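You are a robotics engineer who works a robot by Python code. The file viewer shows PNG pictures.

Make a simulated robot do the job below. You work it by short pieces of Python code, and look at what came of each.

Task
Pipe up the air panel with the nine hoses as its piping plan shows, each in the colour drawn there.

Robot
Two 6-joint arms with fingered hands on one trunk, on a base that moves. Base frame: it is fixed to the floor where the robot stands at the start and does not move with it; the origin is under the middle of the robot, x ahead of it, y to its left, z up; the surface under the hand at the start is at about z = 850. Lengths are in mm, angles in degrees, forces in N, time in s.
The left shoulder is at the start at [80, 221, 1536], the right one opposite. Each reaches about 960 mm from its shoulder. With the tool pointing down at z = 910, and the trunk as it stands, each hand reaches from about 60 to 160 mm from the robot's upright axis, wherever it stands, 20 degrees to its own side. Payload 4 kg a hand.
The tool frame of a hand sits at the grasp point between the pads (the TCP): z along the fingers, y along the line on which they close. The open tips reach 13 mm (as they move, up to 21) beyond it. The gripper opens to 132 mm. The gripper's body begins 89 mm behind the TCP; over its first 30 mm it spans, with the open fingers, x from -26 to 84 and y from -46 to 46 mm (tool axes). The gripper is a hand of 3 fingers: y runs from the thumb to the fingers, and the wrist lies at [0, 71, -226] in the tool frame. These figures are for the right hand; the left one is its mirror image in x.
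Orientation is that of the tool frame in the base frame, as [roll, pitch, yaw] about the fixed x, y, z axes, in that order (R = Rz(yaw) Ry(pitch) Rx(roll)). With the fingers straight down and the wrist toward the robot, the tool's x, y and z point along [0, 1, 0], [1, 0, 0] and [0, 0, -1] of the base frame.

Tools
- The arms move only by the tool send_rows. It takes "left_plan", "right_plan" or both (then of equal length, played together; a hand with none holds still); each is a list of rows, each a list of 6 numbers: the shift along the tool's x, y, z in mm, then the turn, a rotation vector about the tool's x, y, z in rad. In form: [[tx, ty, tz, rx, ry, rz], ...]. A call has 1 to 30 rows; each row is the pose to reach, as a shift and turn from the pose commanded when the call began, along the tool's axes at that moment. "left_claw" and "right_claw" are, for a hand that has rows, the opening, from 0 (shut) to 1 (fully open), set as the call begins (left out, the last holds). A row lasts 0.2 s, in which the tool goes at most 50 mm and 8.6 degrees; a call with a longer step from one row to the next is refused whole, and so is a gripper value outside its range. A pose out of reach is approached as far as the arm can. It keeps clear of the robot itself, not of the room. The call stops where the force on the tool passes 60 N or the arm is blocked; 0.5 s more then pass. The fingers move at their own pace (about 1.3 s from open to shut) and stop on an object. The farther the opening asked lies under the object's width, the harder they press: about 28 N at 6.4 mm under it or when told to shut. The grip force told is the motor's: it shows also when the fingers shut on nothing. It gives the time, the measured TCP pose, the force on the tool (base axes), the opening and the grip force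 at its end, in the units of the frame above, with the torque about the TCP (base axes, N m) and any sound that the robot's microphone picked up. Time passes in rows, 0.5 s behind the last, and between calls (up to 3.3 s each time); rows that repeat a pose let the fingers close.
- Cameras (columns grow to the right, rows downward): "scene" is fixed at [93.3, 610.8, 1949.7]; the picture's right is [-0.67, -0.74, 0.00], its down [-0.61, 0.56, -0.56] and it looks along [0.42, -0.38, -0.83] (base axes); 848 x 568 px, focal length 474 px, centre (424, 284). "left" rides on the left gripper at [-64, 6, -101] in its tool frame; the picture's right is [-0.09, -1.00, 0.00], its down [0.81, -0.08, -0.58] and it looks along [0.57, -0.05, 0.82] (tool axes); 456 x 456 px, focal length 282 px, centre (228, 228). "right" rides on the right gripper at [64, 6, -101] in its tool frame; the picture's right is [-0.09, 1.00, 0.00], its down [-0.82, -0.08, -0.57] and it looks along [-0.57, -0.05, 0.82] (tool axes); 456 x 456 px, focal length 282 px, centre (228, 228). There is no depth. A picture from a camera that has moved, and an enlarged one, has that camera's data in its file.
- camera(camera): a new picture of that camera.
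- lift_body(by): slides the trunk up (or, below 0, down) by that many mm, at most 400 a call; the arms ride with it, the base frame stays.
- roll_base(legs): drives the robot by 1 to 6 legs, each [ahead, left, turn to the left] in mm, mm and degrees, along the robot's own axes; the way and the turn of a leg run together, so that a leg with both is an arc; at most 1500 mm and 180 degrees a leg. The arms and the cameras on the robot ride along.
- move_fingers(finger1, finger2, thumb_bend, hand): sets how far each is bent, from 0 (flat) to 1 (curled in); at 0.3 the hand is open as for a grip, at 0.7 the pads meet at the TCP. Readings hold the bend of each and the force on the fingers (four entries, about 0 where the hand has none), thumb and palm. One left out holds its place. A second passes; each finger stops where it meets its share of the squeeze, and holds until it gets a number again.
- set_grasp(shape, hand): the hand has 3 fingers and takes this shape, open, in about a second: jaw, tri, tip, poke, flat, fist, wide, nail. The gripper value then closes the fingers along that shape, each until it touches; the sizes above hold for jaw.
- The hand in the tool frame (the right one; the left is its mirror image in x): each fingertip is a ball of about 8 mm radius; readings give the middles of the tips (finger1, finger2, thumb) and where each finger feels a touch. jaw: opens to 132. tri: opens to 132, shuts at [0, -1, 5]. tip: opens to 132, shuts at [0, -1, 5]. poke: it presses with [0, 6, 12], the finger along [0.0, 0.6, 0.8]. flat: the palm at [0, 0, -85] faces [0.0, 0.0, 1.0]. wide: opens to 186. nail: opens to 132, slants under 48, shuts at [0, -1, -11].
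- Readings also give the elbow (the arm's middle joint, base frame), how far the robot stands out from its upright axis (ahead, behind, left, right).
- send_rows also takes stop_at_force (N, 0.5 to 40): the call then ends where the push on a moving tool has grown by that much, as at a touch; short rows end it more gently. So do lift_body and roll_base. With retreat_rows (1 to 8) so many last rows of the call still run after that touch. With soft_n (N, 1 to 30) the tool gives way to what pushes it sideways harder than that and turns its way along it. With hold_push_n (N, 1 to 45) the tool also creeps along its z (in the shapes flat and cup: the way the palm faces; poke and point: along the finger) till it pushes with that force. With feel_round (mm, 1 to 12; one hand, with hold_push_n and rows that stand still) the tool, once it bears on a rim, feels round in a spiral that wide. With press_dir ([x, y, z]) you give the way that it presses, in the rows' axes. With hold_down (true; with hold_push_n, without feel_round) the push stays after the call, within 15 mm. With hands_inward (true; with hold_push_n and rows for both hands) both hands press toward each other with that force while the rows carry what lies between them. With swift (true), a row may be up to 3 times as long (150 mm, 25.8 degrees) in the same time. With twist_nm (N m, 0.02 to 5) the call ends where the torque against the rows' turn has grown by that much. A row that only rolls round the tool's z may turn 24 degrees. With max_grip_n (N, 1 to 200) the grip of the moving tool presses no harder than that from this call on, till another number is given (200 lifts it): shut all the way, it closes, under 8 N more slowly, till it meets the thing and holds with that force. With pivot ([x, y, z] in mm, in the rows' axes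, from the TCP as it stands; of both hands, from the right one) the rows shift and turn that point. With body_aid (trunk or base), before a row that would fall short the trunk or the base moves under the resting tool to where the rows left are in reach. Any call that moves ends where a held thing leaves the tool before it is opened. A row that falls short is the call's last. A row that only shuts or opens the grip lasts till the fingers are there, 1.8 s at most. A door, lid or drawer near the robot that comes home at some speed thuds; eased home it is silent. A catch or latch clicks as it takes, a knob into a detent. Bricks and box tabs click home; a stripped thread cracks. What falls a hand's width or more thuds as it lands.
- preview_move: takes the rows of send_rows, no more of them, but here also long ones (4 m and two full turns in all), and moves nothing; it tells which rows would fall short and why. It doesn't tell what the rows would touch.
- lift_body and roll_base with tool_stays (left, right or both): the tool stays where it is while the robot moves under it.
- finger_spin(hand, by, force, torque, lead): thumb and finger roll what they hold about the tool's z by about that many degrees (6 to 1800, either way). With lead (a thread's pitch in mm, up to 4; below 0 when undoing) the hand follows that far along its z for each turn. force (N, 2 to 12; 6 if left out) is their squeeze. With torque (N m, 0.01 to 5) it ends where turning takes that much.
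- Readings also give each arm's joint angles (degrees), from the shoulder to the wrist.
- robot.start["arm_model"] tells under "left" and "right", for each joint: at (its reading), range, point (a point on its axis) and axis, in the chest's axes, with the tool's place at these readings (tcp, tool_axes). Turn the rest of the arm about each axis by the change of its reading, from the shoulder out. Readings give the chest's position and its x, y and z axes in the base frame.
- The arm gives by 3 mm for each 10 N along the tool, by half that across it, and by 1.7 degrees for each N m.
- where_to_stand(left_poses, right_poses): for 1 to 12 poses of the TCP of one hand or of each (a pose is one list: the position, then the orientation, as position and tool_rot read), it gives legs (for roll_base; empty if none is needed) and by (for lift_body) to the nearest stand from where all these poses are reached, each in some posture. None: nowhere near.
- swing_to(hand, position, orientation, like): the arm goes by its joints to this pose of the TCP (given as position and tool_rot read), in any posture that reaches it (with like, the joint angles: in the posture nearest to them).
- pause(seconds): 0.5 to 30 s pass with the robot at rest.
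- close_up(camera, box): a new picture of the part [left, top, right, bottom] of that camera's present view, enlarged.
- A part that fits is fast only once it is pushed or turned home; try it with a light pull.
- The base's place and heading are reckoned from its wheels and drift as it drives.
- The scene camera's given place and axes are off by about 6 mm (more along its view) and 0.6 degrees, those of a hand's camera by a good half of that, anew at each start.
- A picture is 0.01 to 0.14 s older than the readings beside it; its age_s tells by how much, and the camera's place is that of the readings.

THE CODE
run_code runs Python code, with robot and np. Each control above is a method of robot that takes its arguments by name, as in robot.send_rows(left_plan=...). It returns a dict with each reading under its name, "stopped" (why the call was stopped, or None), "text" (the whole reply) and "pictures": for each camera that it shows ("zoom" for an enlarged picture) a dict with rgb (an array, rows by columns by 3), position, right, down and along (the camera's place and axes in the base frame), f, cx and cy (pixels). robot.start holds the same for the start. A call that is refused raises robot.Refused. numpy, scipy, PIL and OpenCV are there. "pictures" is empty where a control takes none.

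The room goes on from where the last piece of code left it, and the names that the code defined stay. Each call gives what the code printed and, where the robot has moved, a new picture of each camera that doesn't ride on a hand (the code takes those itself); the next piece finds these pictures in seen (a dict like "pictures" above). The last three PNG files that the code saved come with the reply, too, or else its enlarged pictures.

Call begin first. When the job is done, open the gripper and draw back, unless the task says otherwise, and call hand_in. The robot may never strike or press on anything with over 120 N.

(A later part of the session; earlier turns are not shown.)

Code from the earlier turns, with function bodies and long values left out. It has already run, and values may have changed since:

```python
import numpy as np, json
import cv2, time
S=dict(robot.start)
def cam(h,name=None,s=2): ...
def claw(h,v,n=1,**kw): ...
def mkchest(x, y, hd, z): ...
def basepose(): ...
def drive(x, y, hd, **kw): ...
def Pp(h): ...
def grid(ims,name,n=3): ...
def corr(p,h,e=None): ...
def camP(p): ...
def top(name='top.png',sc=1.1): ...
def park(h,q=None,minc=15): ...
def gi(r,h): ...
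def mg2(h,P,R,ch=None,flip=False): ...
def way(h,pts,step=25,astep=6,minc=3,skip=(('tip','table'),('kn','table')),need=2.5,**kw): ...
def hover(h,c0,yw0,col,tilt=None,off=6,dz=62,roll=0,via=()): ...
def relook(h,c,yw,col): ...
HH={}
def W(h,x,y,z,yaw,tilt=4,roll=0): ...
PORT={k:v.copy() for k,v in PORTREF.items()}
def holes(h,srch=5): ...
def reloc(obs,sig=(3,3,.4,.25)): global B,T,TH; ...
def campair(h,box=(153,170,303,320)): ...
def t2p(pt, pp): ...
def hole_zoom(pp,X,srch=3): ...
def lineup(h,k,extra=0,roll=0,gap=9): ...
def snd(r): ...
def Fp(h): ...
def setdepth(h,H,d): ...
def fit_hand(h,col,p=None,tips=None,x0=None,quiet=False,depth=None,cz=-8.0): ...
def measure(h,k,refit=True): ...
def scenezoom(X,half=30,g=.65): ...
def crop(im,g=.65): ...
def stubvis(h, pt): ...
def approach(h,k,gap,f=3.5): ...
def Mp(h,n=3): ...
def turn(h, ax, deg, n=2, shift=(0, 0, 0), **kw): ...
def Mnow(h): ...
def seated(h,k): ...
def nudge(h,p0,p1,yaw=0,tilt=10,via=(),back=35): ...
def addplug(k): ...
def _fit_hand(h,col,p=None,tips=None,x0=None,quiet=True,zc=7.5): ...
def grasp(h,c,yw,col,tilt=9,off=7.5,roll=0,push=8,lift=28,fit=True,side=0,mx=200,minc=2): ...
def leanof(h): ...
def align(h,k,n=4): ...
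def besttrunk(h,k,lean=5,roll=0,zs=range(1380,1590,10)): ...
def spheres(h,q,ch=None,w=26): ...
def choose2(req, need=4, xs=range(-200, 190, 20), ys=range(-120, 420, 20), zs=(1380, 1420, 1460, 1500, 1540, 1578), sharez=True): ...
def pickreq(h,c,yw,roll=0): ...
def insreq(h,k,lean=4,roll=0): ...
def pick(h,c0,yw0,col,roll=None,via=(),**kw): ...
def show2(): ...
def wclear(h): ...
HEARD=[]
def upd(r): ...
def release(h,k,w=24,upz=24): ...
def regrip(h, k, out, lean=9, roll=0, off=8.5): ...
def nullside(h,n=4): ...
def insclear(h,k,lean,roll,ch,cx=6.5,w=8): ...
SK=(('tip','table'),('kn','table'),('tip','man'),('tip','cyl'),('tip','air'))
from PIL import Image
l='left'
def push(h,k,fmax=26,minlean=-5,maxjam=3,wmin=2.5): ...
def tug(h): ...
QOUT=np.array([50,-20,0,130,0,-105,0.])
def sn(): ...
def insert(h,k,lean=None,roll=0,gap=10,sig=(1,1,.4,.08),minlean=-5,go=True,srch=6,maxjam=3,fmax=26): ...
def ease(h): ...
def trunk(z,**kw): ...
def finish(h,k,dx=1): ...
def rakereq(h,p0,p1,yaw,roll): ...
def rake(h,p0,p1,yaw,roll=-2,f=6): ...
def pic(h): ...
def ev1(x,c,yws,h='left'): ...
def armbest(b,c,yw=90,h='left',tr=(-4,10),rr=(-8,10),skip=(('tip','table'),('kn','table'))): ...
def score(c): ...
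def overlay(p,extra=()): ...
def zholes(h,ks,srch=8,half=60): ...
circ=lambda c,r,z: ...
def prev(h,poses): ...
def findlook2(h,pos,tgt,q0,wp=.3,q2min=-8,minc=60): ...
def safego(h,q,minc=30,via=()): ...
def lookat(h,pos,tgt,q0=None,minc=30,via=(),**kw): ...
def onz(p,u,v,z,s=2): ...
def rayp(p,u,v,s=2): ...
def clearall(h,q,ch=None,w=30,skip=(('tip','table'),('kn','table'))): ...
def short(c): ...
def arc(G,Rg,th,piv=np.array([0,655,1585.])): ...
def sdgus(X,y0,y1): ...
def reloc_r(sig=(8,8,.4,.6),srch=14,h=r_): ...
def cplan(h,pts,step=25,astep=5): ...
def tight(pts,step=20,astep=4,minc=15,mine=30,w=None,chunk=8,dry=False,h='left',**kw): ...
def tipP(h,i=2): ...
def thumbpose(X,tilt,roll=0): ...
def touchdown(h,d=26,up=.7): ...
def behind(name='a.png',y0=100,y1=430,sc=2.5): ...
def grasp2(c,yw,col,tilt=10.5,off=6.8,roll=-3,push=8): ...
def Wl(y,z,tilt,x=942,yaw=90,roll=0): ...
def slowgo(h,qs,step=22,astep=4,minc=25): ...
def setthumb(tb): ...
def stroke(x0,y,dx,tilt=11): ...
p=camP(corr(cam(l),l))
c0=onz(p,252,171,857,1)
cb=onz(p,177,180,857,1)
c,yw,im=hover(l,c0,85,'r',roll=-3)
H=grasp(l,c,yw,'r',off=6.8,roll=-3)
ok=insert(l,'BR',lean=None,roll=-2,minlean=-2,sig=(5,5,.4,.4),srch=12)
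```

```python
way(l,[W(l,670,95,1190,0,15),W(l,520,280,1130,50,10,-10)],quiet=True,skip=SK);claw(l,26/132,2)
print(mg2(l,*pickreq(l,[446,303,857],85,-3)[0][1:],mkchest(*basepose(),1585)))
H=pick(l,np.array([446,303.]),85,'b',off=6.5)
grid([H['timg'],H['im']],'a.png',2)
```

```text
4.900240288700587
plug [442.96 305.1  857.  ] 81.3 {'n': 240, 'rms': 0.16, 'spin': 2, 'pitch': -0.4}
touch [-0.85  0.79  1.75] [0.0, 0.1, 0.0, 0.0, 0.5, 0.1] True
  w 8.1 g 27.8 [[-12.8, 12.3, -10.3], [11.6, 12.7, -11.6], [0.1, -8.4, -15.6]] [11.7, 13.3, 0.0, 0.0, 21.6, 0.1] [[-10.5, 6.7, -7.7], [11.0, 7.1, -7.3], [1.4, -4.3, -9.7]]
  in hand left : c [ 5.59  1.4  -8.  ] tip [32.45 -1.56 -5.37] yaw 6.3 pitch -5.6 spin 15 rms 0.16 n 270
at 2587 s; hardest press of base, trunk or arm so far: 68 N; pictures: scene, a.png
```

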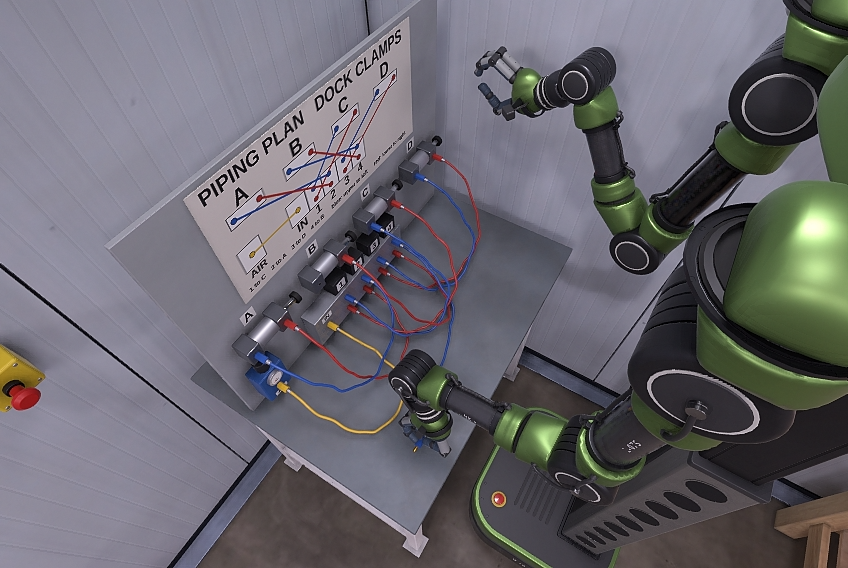

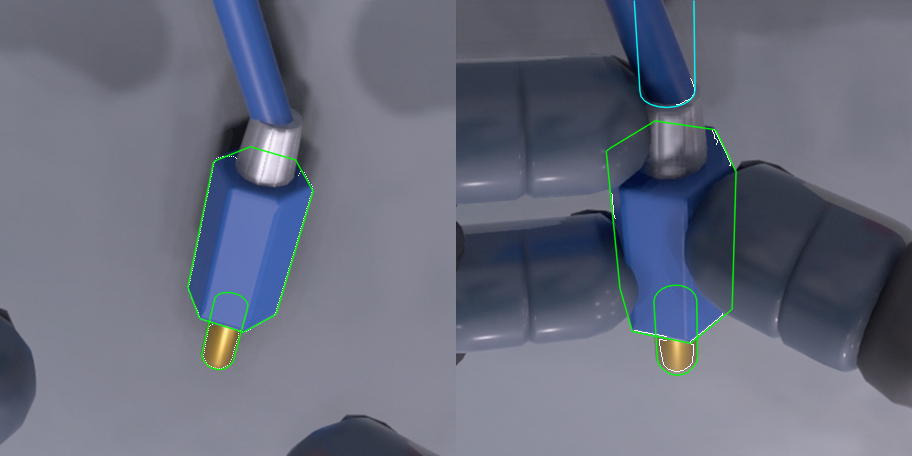

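```python
for wp in (W(l,460,280,960,95,7,-3),W(l,520,235,1060,65,8,-3),W(l,610,200,1120,25,8,-4),W(l,688,180,1102,0,8,-4)):
    r=way(l,[wp],step=12,quiet=True,skip=SK);F=Fp(l);print(Pp(l),F)
    if np.linalg.norm(F)>4:break
gi(S,l);z=top(sc=1.0);grid([cam(l)['rgb']],'a.png',1)
```

```text
[459.86 279.78 960.18] [-0.19 -0.26 -0.2 ]
[ 519.4   235.78 1062.48] [ 0.22  0.35 -0.3 ]
[ 610.25  197.03 1119.18] [ 0.07 -0.13 -0.8 ]
[ 688.28  184.11 1102.18] [-1.01 -0.21 -0.6 ]
  w 7.7 g 27.8 [[-11.1, 12.1, -10.5], [11.7, 11.7, -10.5], [0.1, -8.4, -15.6]] [11.5, 13.7, 0.0, 0.1, 22.4, 0.0] [[-9.6, 6.7, -7.4], [11.0, 6.9, -6.7], [2.6, -4.9, -9.2]]
at 2596 s; hardest press of base, trunk or arm so far: 68 N; pictures: scene, top.png, a.png
```

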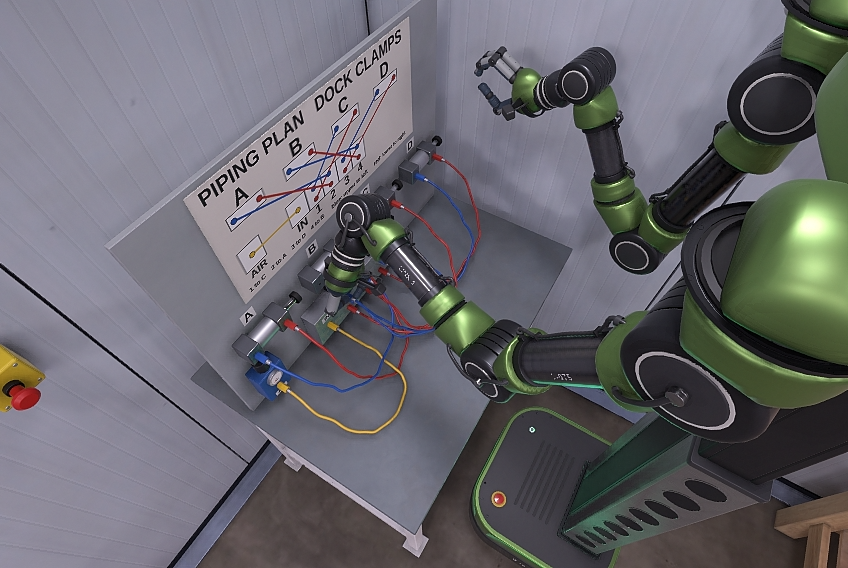

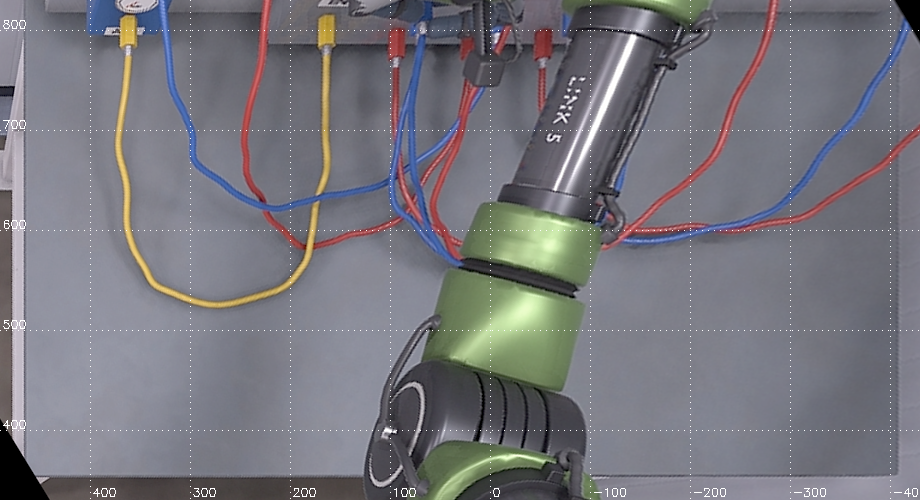

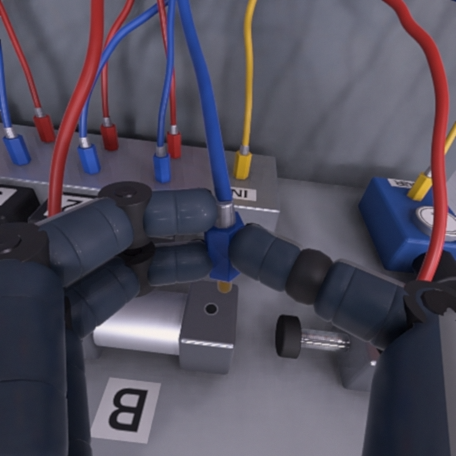

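```python
ok=insert(l,'BL',lean=None,roll=-4,minlean=-2,sig=(2,2,.4,.2),srch=8);print(ok,HEARD[-2:])
```

```text
reloc [-1.91  0.15 -0.12  0.03] [['BL']] res 0.2
 BL hole-map [-0.5   0.07] r 3.75 sc 0.24 | tip-hole [-10.41  -0.59   0.21] | yaw -0.0 pitch 0.1 | tip in tool [32.14 -0.94 -6.18]
 BL hole-map [-0.17  0.81] r 3.72 sc 0.23 | tip-hole [-10.18   0.58   0.28] | yaw -0.0 pitch 0.0 | tip in tool [32.14 -0.95 -6.18]
 BL hole-map [-0.25  0.8 ] r 3.72 sc 0.25 | tip-hole [-10.26   0.56   0.32] | yaw -0.0 pitch -0.0 | tip in tool [32.13 -0.95 -6.17]
 BL hole-map [-1.04  0.93] r 3.73 sc 0.23 | tip-hole [-11.26  -0.24  -0.67] | yaw -0.2 pitch 0.0 | tip in tool [32.14 -0.93 -6.18]
 approach: stopped True travel [11.84 -0.69 -1.  ] beyond face 0.6 cam [-1.34 -1.48 -0.81] F [-1.22 -0.56  0.9 ] hidden -2.4 []
 missed; tip moved by [ 0.38 -0.03 -0.3 ]
 BL hole-map [-0.41  0.77] r 3.72 sc 0.23 | tip-hole [-10.2   -1.11  -0.71] | yaw -0.3 pitch -0.3 | tip in tool [32.43 -0.92 -5.81]
 BL hole-map [ 0.26 -0.52] r 3.75 sc 0.24 | tip-hole [-10.25   0.05  -0.5 ] | yaw -0.1 pitch -0.2 | tip in tool [32.44 -0.93 -5.81]
 approach: stopped True travel [14.27 -0.62  0.1 ] beyond face 4.0 cam [3.29 1.24 1.62] F [1.18 1.09 0.4 ] hidden 1.0 []
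   heard: snap 2620.0
 push -0.5:2(0,2|-0.04 w50 e1) -0.4:4(1,2|-0.02 w50 e1) 2.0:4(1,3|0.02 w47 e1) 2.5:4(1,0|-0.04 w47 e2) 2.7:7(0,0|0.01 w46 e2) 3.0:9(1,1|-0.04 w46 e2) 3.7:12(1,0|0.03 w45 e2) 4.2:15(3,0|0.00 w44 e2) 5.1:17(-1,2|0.03 w44 e2) 9.2:13(0,1|-0.05 w39 e1)* TCP [ 756.8   179.18 1082.4 ] lean 3.6 wrist clear 39.1
 tug F [ 5.15  0.05 -0.9 ] moved [1.5  1.42 0.9 ] steps 3
 holds True
True [(2559.9, 'heard: snap'), (2620.0, 'heard: snap')]
at 2630 s; hardest press of base, trunk or arm so far: 68 N; pictures: scene, a.png
```

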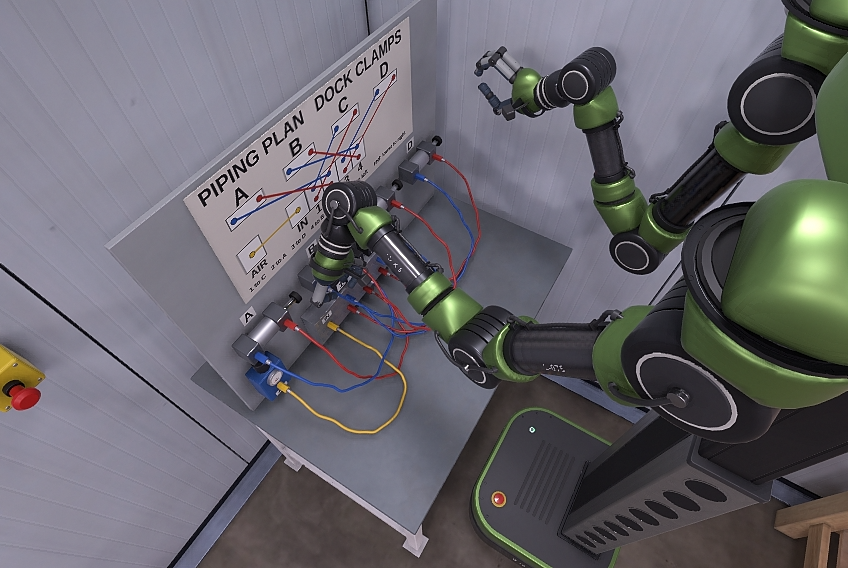

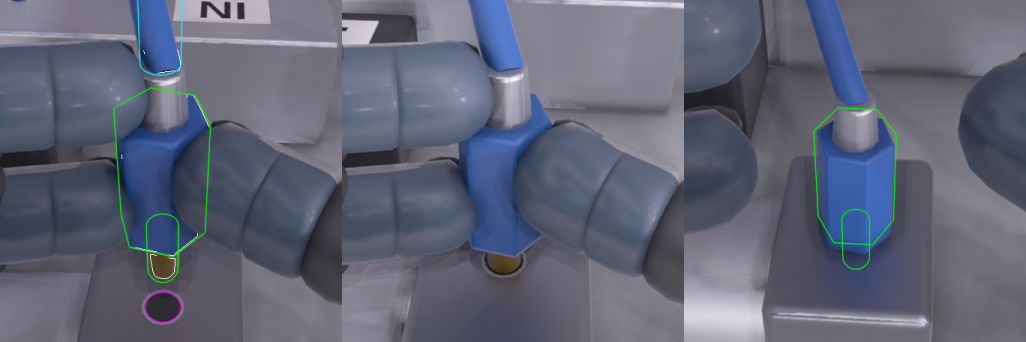

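```python
l='left'; r_='right'
try:
    way(l,[W(l,670,185,1190,0,15)],quiet=True,skip=SK)
    way(l,[W(l,590,260,1200,10,15,0)],quiet=True,skip=SK)
except Exception as e:
    print('ERR',repr(e))
r=robot.pause(seconds=0.5); print(r['text'])
```

```text
time_s: 2633.3
left_position: [497.2, 416.6, 1199.5]
left_tool_rot: [177.1, -28.3, 28.4]
left_ft_force: [-0.3, 0.3, 0.1]
left_mean force: [0.24, -0.39, 0.51]
left_wrist_torque: [0.02, 0.01, -0.02]
left_grip_width: 24.9
left_grasp_force: 0.0
left_shape: nail
left_bend: [0.68, 0.68, 0.48]
left_finger forces: [0.1, 0.0, 0.0, 0.0, 0.0, 0.1]
left_fingertips: [[-12.3, 20.4, -10.4], [12.2, 20.4, -11.1], [0.3, -20.7, -12.4]]
left_joint angles: [-14.5, 4.6, 0.0, 125.3, -50.0, -112.7, -82.4]
left_elbow: [141.0, 297.9, 1213.2]
right_position: [702.1, -63.2, 1390.8]
right_tool_rot: [94.5, 7.5, 102.3]
right_ft_force: [0.3, 0.2, -0.6]
right_mean force: [0.05, -0.13, -0.11]
right_wrist_torque: [-0.01, -0.02, -0.04]
right_grip_width: 24.5
right_grasp_force: 0.1
right_shape: nail
right_bend: [0.68, 0.68, 0.48]
right_finger forces: [0.1, 0.0, 0.0, 0.2, 0.1, 0.0]
right_fingertips: [[12.4, 19.2, -11.0], [-11.9, 19.4, -10.6], [0.2, -20.7, -11.9]]
right_joint angles: [11.8, 3.7, 0.0, 143.5, -0.3, -101.1, -10.0]
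right_elbow: [266.0, -120.4, 1209.6]
trunk travel left (down, up): [-835.0, 5.0]
robot x, y, heading: [64.5, 61.6, 17.7]
stands out: [575.0, 290.0, 308.0, 335.0]
chest position: [64.4, 59.7, 1584.1]
chest axes: [[0.9538, 0.3005, -0.0017], [-0.3005, 0.9538, 0.0002], [0.0016, 0.0003, 1.0]]
hardest press of base, trunk or arm so far: 68 N
stops so far: 1
at 2633 s; hardest press of base, trunk or arm so far: 68 N; pictures: scene
```

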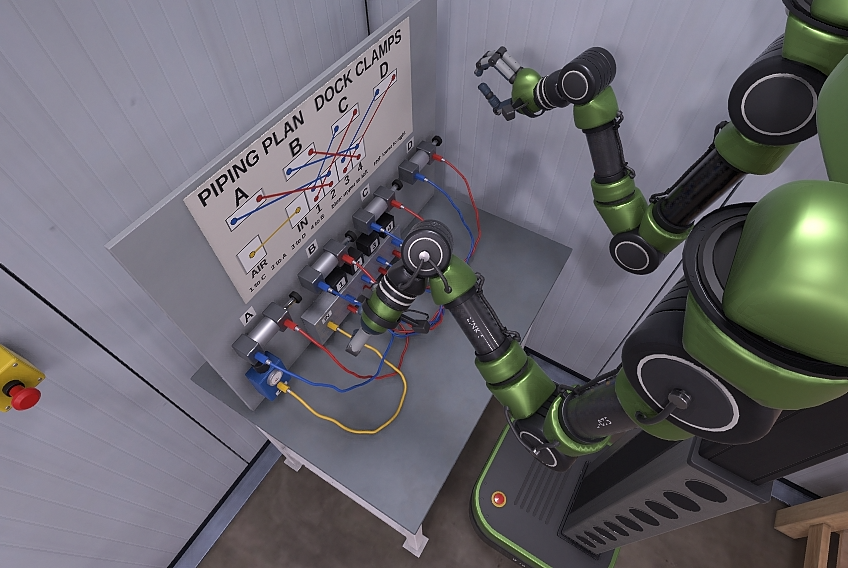

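```python
try:
    park(l,QOUT)
except Exception as e:
    print('ERR',repr(e))
```

```text
at 2637 s; hardest press of base, trunk or arm so far: 68 N; pictures: scene
```

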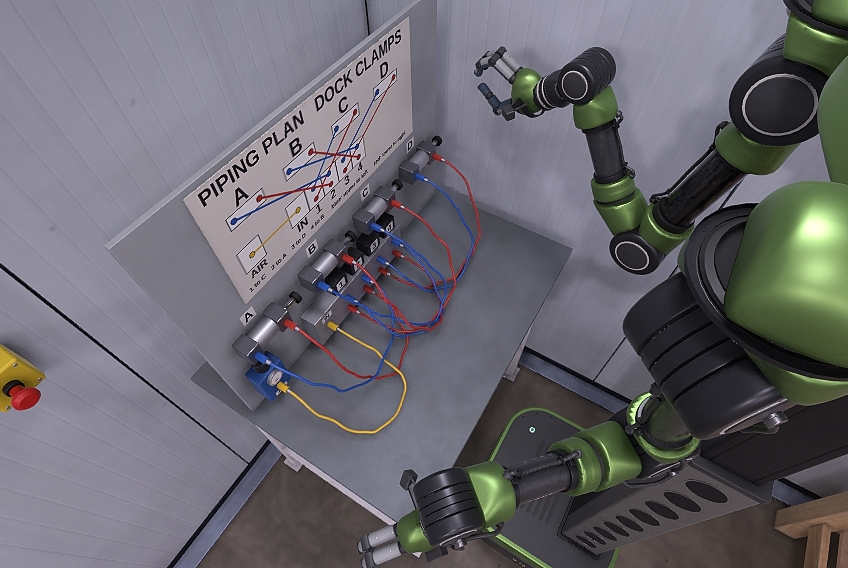

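```python
print(list(PORT.keys()))
z=robot.close_up(camera='scene',box=[170,10,450,310])['pictures']['zoom']
Image.fromarray(z['rgb']).save('poster.png')
z=robot.close_up(camera='scene',box=[230,130,500,440])['pictures']['zoom']
Image.fromarray((255*(z['rgb']/255)**.75).astype(np.uint8)).save('all.png')
ims=[]
for k in ['AL','AR','BL','BR','CL','CR','DL','DR','AIR']:
    zz=scenezoom(PORT[k]-np.array([15,0,0]),24)
    im=crop(zz['rgb']).copy()
    cv2.putText(im,k,(8,28),cv2.FONT_HERSHEY_SIMPLEX,1,(255,255,0),2)
    ims.append(im)
grid(ims,'cyl.png',3)
```

```text
['AL', 'AR', 'BL', 'BR', 'CL', 'CR', 'DL', 'DR', 'IN', 'AIR', 'u1', 'l1', 'u2', 'l2', 'u3', 'l3', 'u4', 'l4']
at 2637 s; hardest press of base, trunk or arm so far: 68 N; pictures: poster.png, all.png, cyl.png
```

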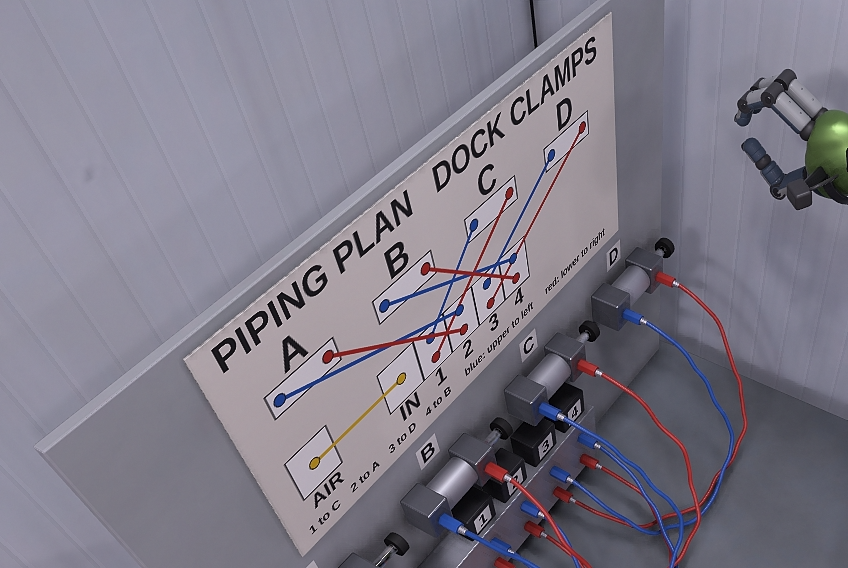

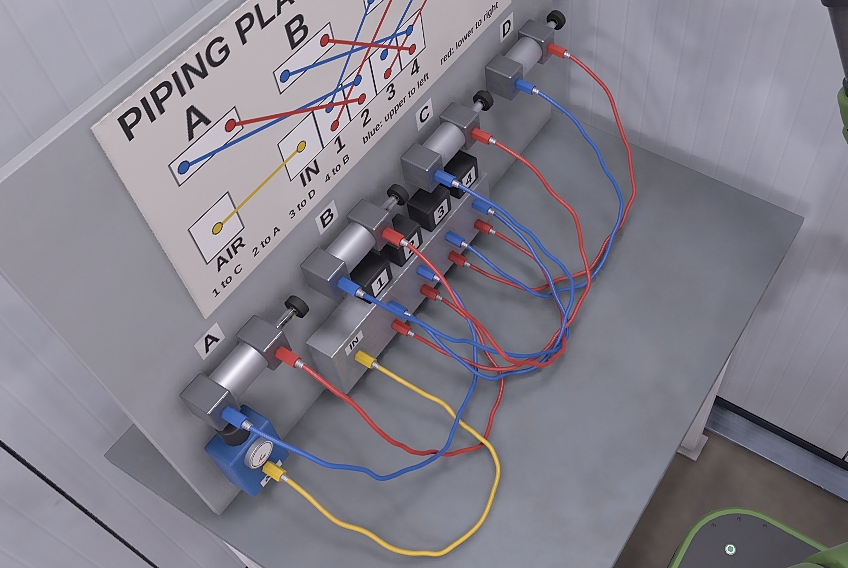

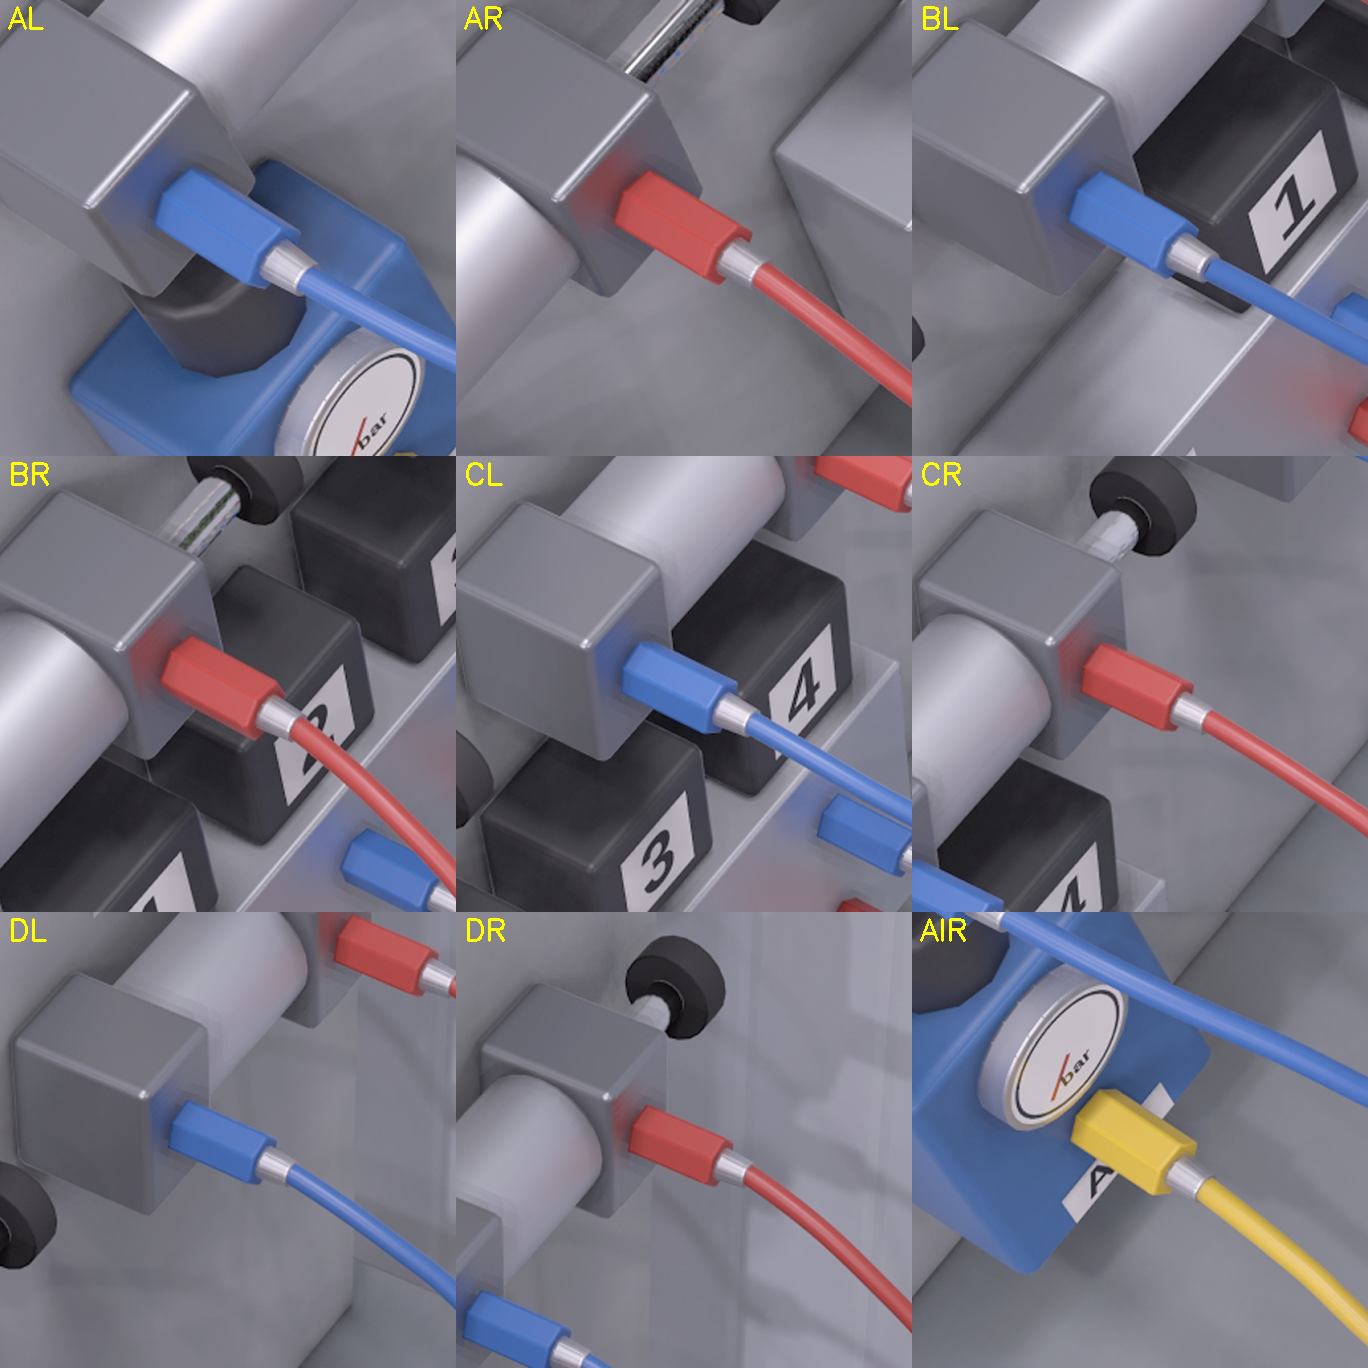

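```python
ims=[]
for k in ['IN','u1','u2','u3','u4','l1','l2','l3','l4']:
    zz=scenezoom(PORT[k]-np.array([15,0,0]),20)
    im=crop(zz['rgb']).copy()
    cv2.putText(im,k,(8,28),cv2.FONT_HERSHEY_SIMPLEX,1,(255,255,0),2)
    ims.append(im)
grid(ims,'man.png',3)
z=robot.close_up(camera='scene',box=[330,230,480,360])['pictures']['zoom']
Image.fromarray((255*(z['rgb']/255)**.7).astype(np.uint8)).resize((1272,852),Image.LANCZOS).save('cross.png')
```

```text
at 2637 s; hardest press of base, trunk or arm so far: 68 N; pictures: man.png, cross.png
```

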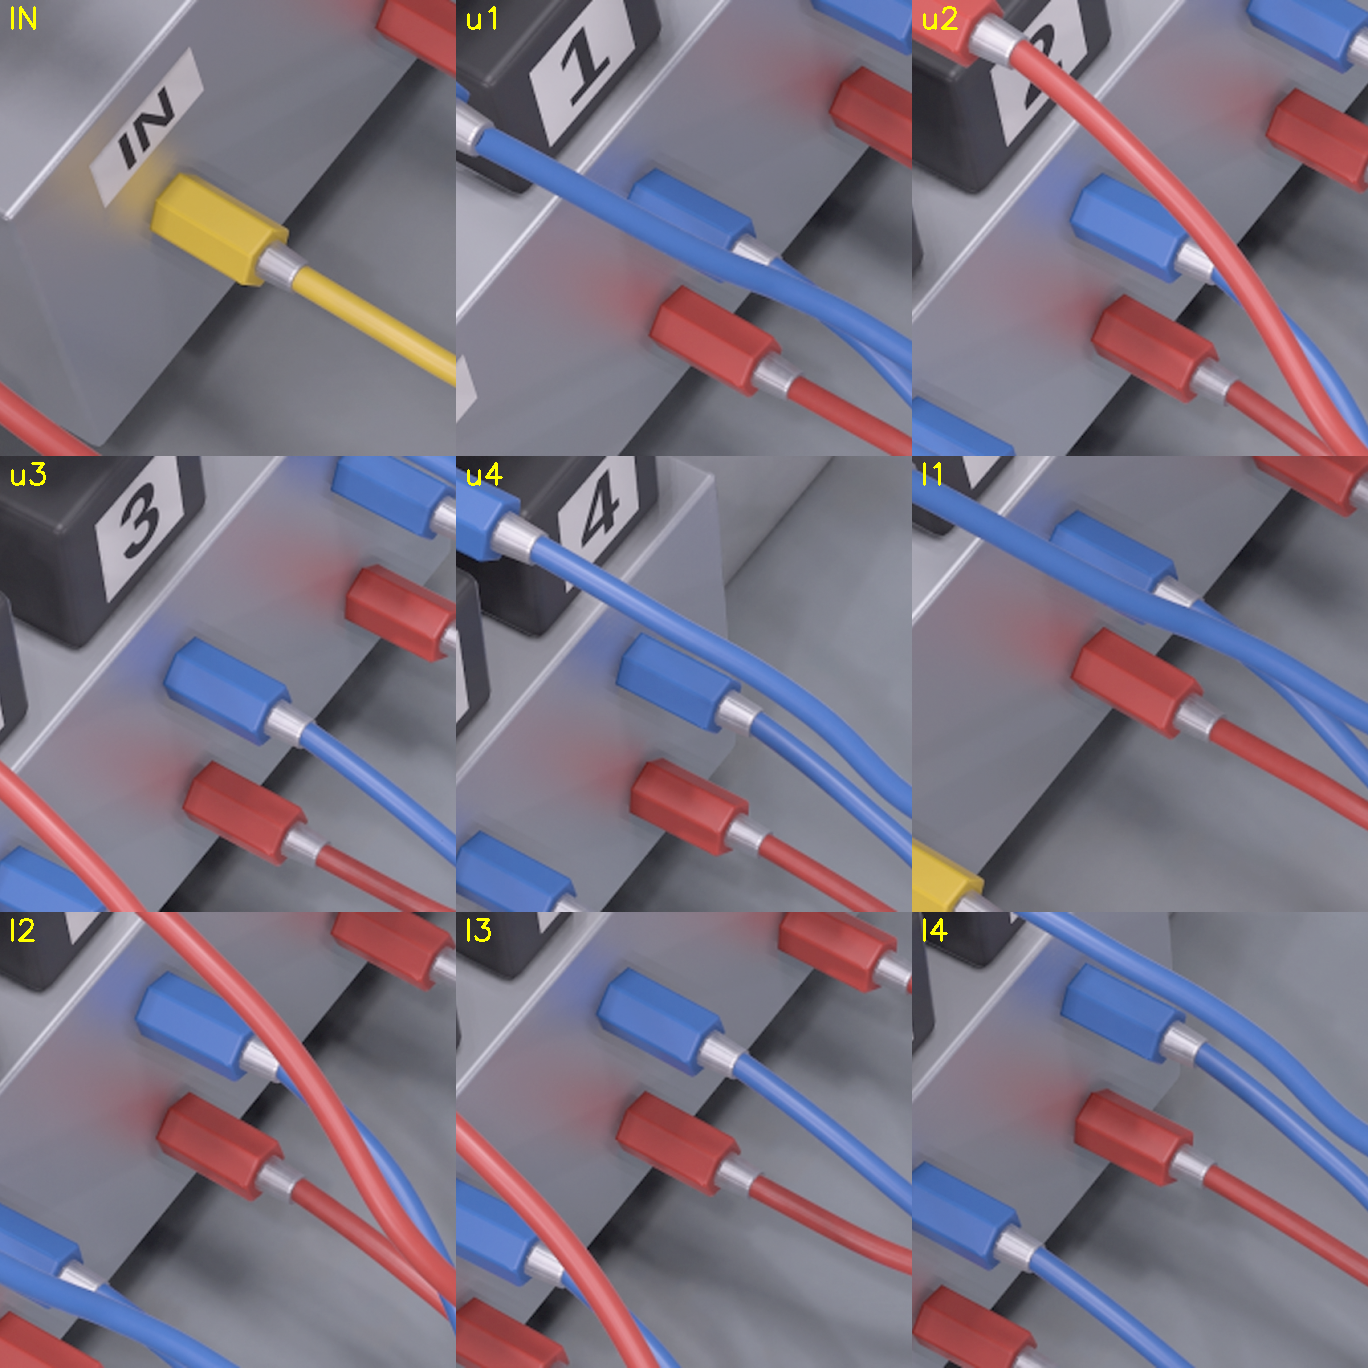

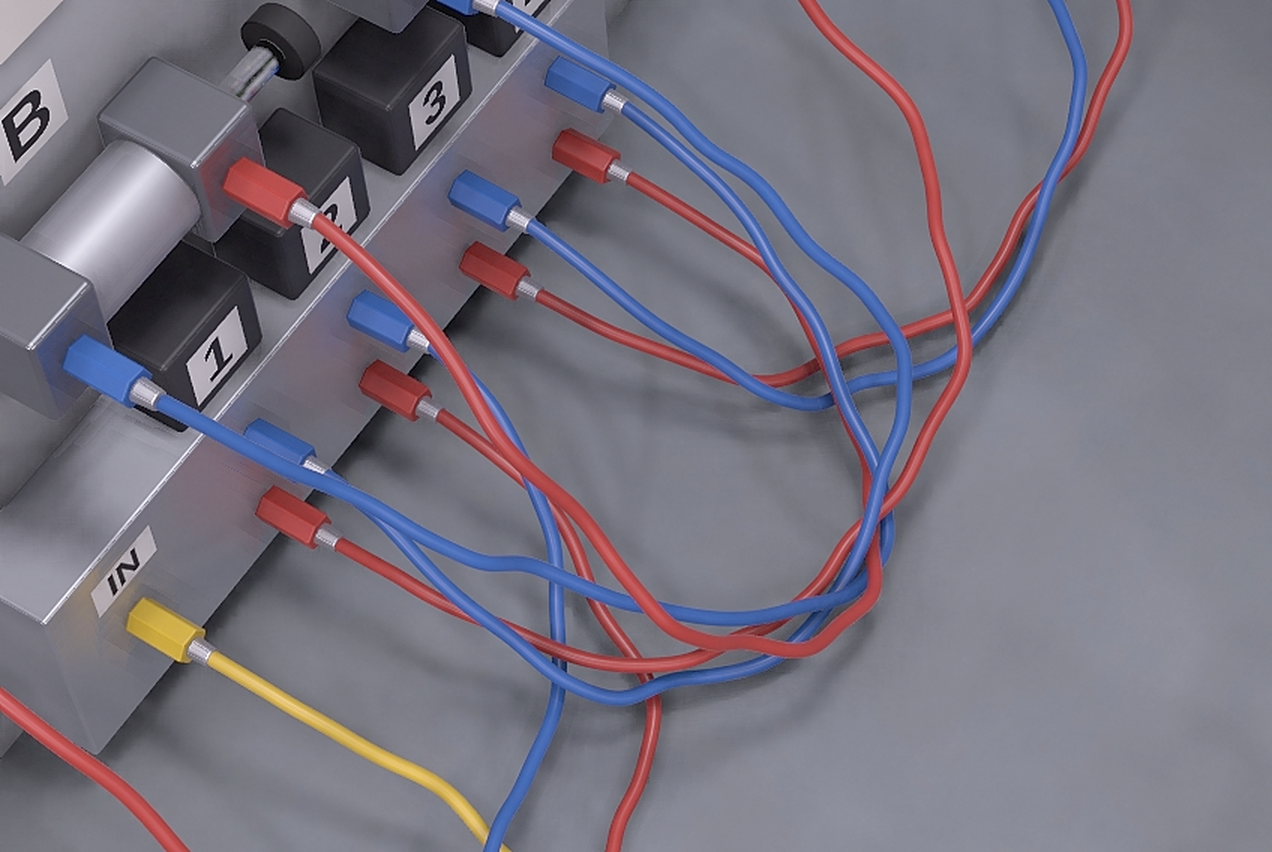

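```python
ims=[]
keys=['AL','AR','BL','BR','CL','CR','DL','DR','AIR','IN','u1','u2','u3','u4','l1','l2','l3','l4']
for k in keys:
    zz=scenezoom(PORT[k]-np.array([20,0,0]),20)
    # rectify onto the plane through the port axis that faces the camera
    c=np.array(zz['position'],float); P0=np.array(PORT[k],float)
    ax=np.array([-1.,0,0]); v=c-P0; v-=ax*(v@ax); v/=np.linalg.norm(v); s=np.cross(ax,v)
    xs=np.arange(-10,55,1/7); ss=np.arange(-16,16,1/7)
    G=P0[None,None]+xs[None,:,None]*ax+ss[:,None,None]*s
    d=G-c; zc=d@np.array(zz['along'])
    U=(zz['cx']+zz['f']*(d@np.array(zz['right']))/zc).astype(np.float32); V=(zz['cy']+zz['f']*(d@np.array(zz['down']))/zc).astype(np.float32)
    im=cv2.remap((255*(zz['rgb']/255)**.7).astype(np.uint8),U,V,cv2.INTER_LINEAR)
    for t in (0,10,20,30,40):
        u=int((t+10)*7); cv2.line(im,(u,0),(u,30),(0,255,0),1); cv2.line(im,(u,im.shape[0]-30),(u,im.shape[0]),(0,255,0),1)
    cv2.putText(im,k,(4,55),cv2.FONT_HERSHEY_SIMPLEX,.8,(255,255,0),2)
    ims.append(im)
grid(ims,'rect.png',3)
z=robot.close_up(camera='scene',box=[410,285,465,340])['pictures']['zoom']
Image.fromarray((255*(z['rgb']/255)**.7).astype(np.uint8)).save('cross2.png')
```

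```text
at 2637 s; hardest press of base, trunk or arm so far: 68 N; pictures: rect.png, cross2.png
```

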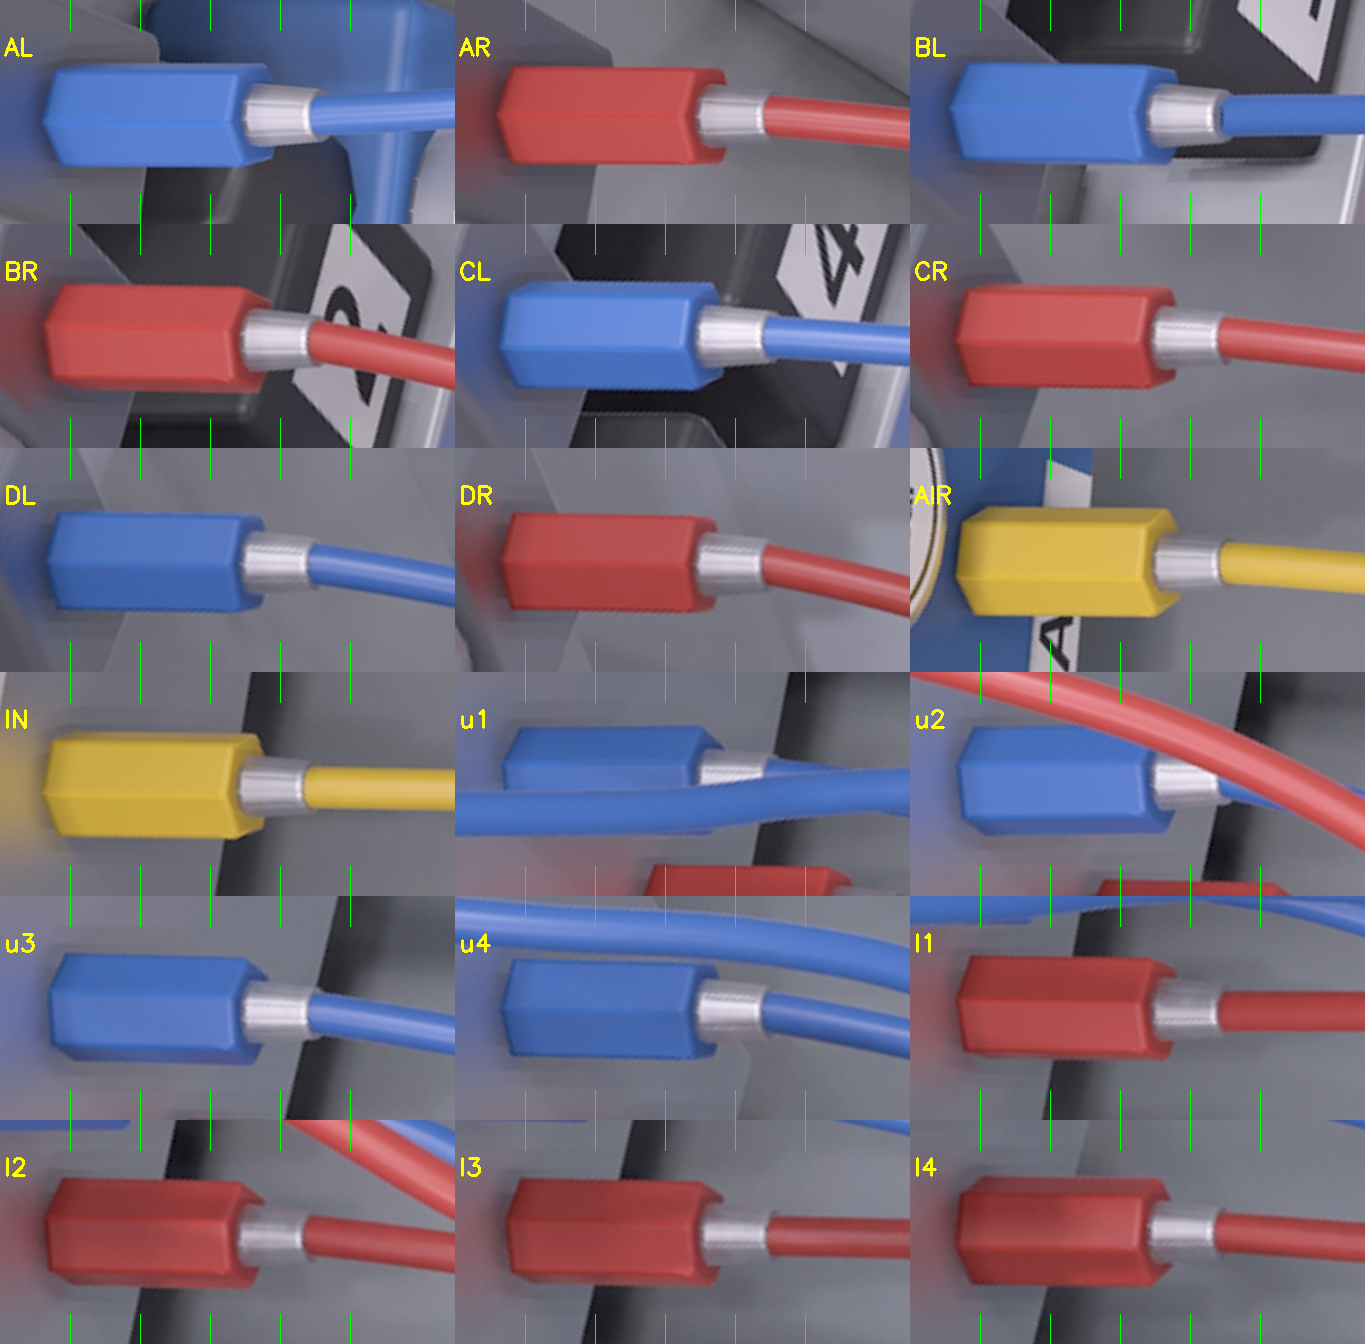

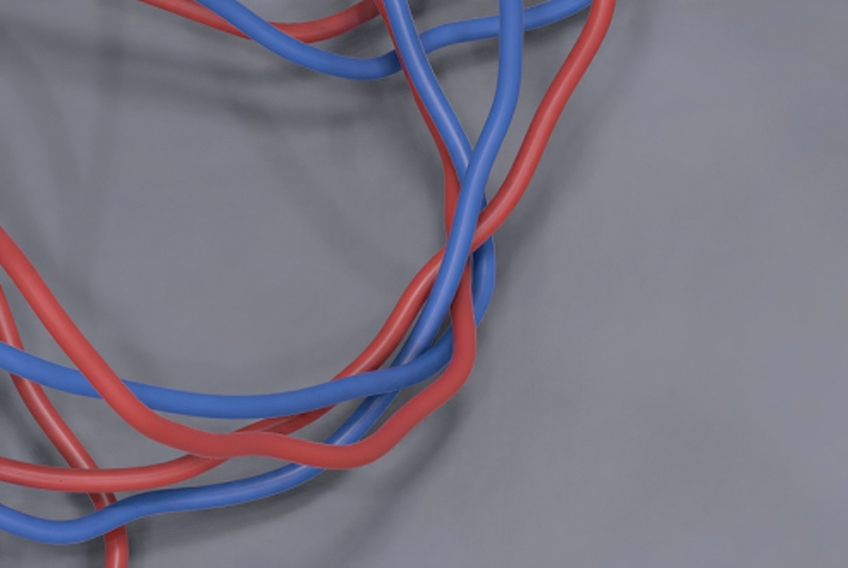

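```python
print(basepose())
drive(-30,70,0)
r=claw(l,1,8); r=claw(r_,1,8)
r=robot.pause(seconds=5); print(r['text'])
z=robot.close_up(camera='scene',box=[230,130,500,440])['pictures']['zoom']
Image.fromarray((255*(z['rgb']/255)**.75).astype(np.uint8)).save('all.png')
```

```text
[71.65 52.35  0.2 ]
drive None [-32.97  69.4   -0.3 ] [579.0, 290.0, 522.0, 334.0]
time_s: 2650.0
left_position: [99.3, 601.0, 1090.1]
left_tool_rot: [135.0, -0.2, 157.6]
left_ft_force: [1.1, -0.4, 0.1]
left_mean force: [0.04, -0.11, 0.12]
left_wrist_torque: [-0.04, 0.01, 0.0]
left_grip_width: 131.5
left_grasp_force: 0.1
left_shape: nail
left_bend: [0.3, 0.3, 0.3]
left_finger forces: [0.0, 0.0, 0.0, 0.1, 0.1, 0.1]
left_fingertips: [[-12.2, 73.9, 5.4], [12.5, 74.1, 5.4], [0.1, -75.1, 3.5]]
left_joint angles: [50.3, -20.6, 0.0, 130.7, -0.1, -104.9, -0.2]
left_elbow: [-70.3, 192.4, 1219.9]
right_position: [595.9, -78.1, 1389.9]
right_tool_rot: [94.5, 7.3, 102.4]
right_ft_force: [-0.3, -0.1, -0.8]
right_mean force: [0.06, -0.02, -0.09]
right_wrist_torque: [-0.01, 0.0, -0.01]
right_grip_width: 131.3
right_grasp_force: 0.0
right_shape: nail
right_bend: [0.3, 0.3, 0.31]
right_finger forces: [0.0, 0.1, 0.1, 0.0, 0.0, 0.0]
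right_fingertips: [[11.5, 74.2, 4.8], [-12.8, 73.9, 5.2], [0.4, -75.2, 4.5]]
right_joint angles: [11.8, 3.8, 0.0, 143.3, -0.4, -101.1, -10.0]
right_elbow: [161.8, -135.3, 1212.2]
trunk travel left (down, up): [-835.0, 5.0]
robot x, y, heading: [-40.4, 46.4, 17.2]
stands out: [596.0, 290.0, 552.0, 334.0]
chest position: [-41.7, 45.1, 1583.1]
chest axes: [[0.9542, 0.2993, -0.0012], [-0.2993, 0.9542, 0.0], [0.0011, 0.0004, 1.0]]
hardest press of base, trunk or arm so far: 68 N
stops so far: 1
at 2650 s; hardest press of base, trunk or arm so far: 68 N; pictures: scene, all.png
```

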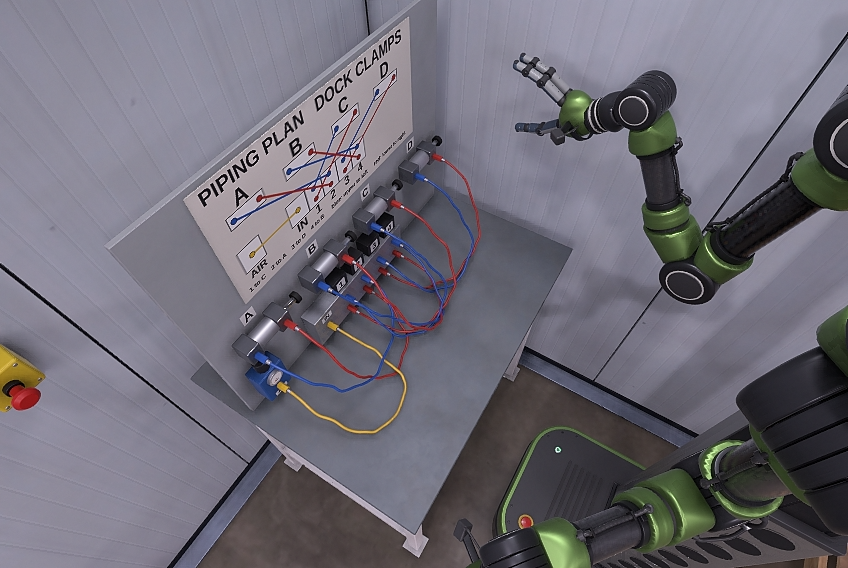

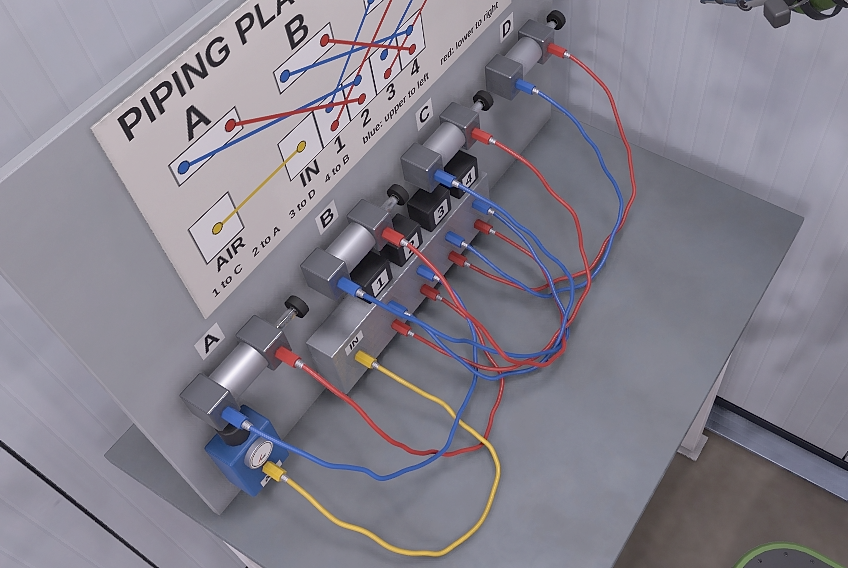

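Request:
hand_in()

```text
Handed in.
```

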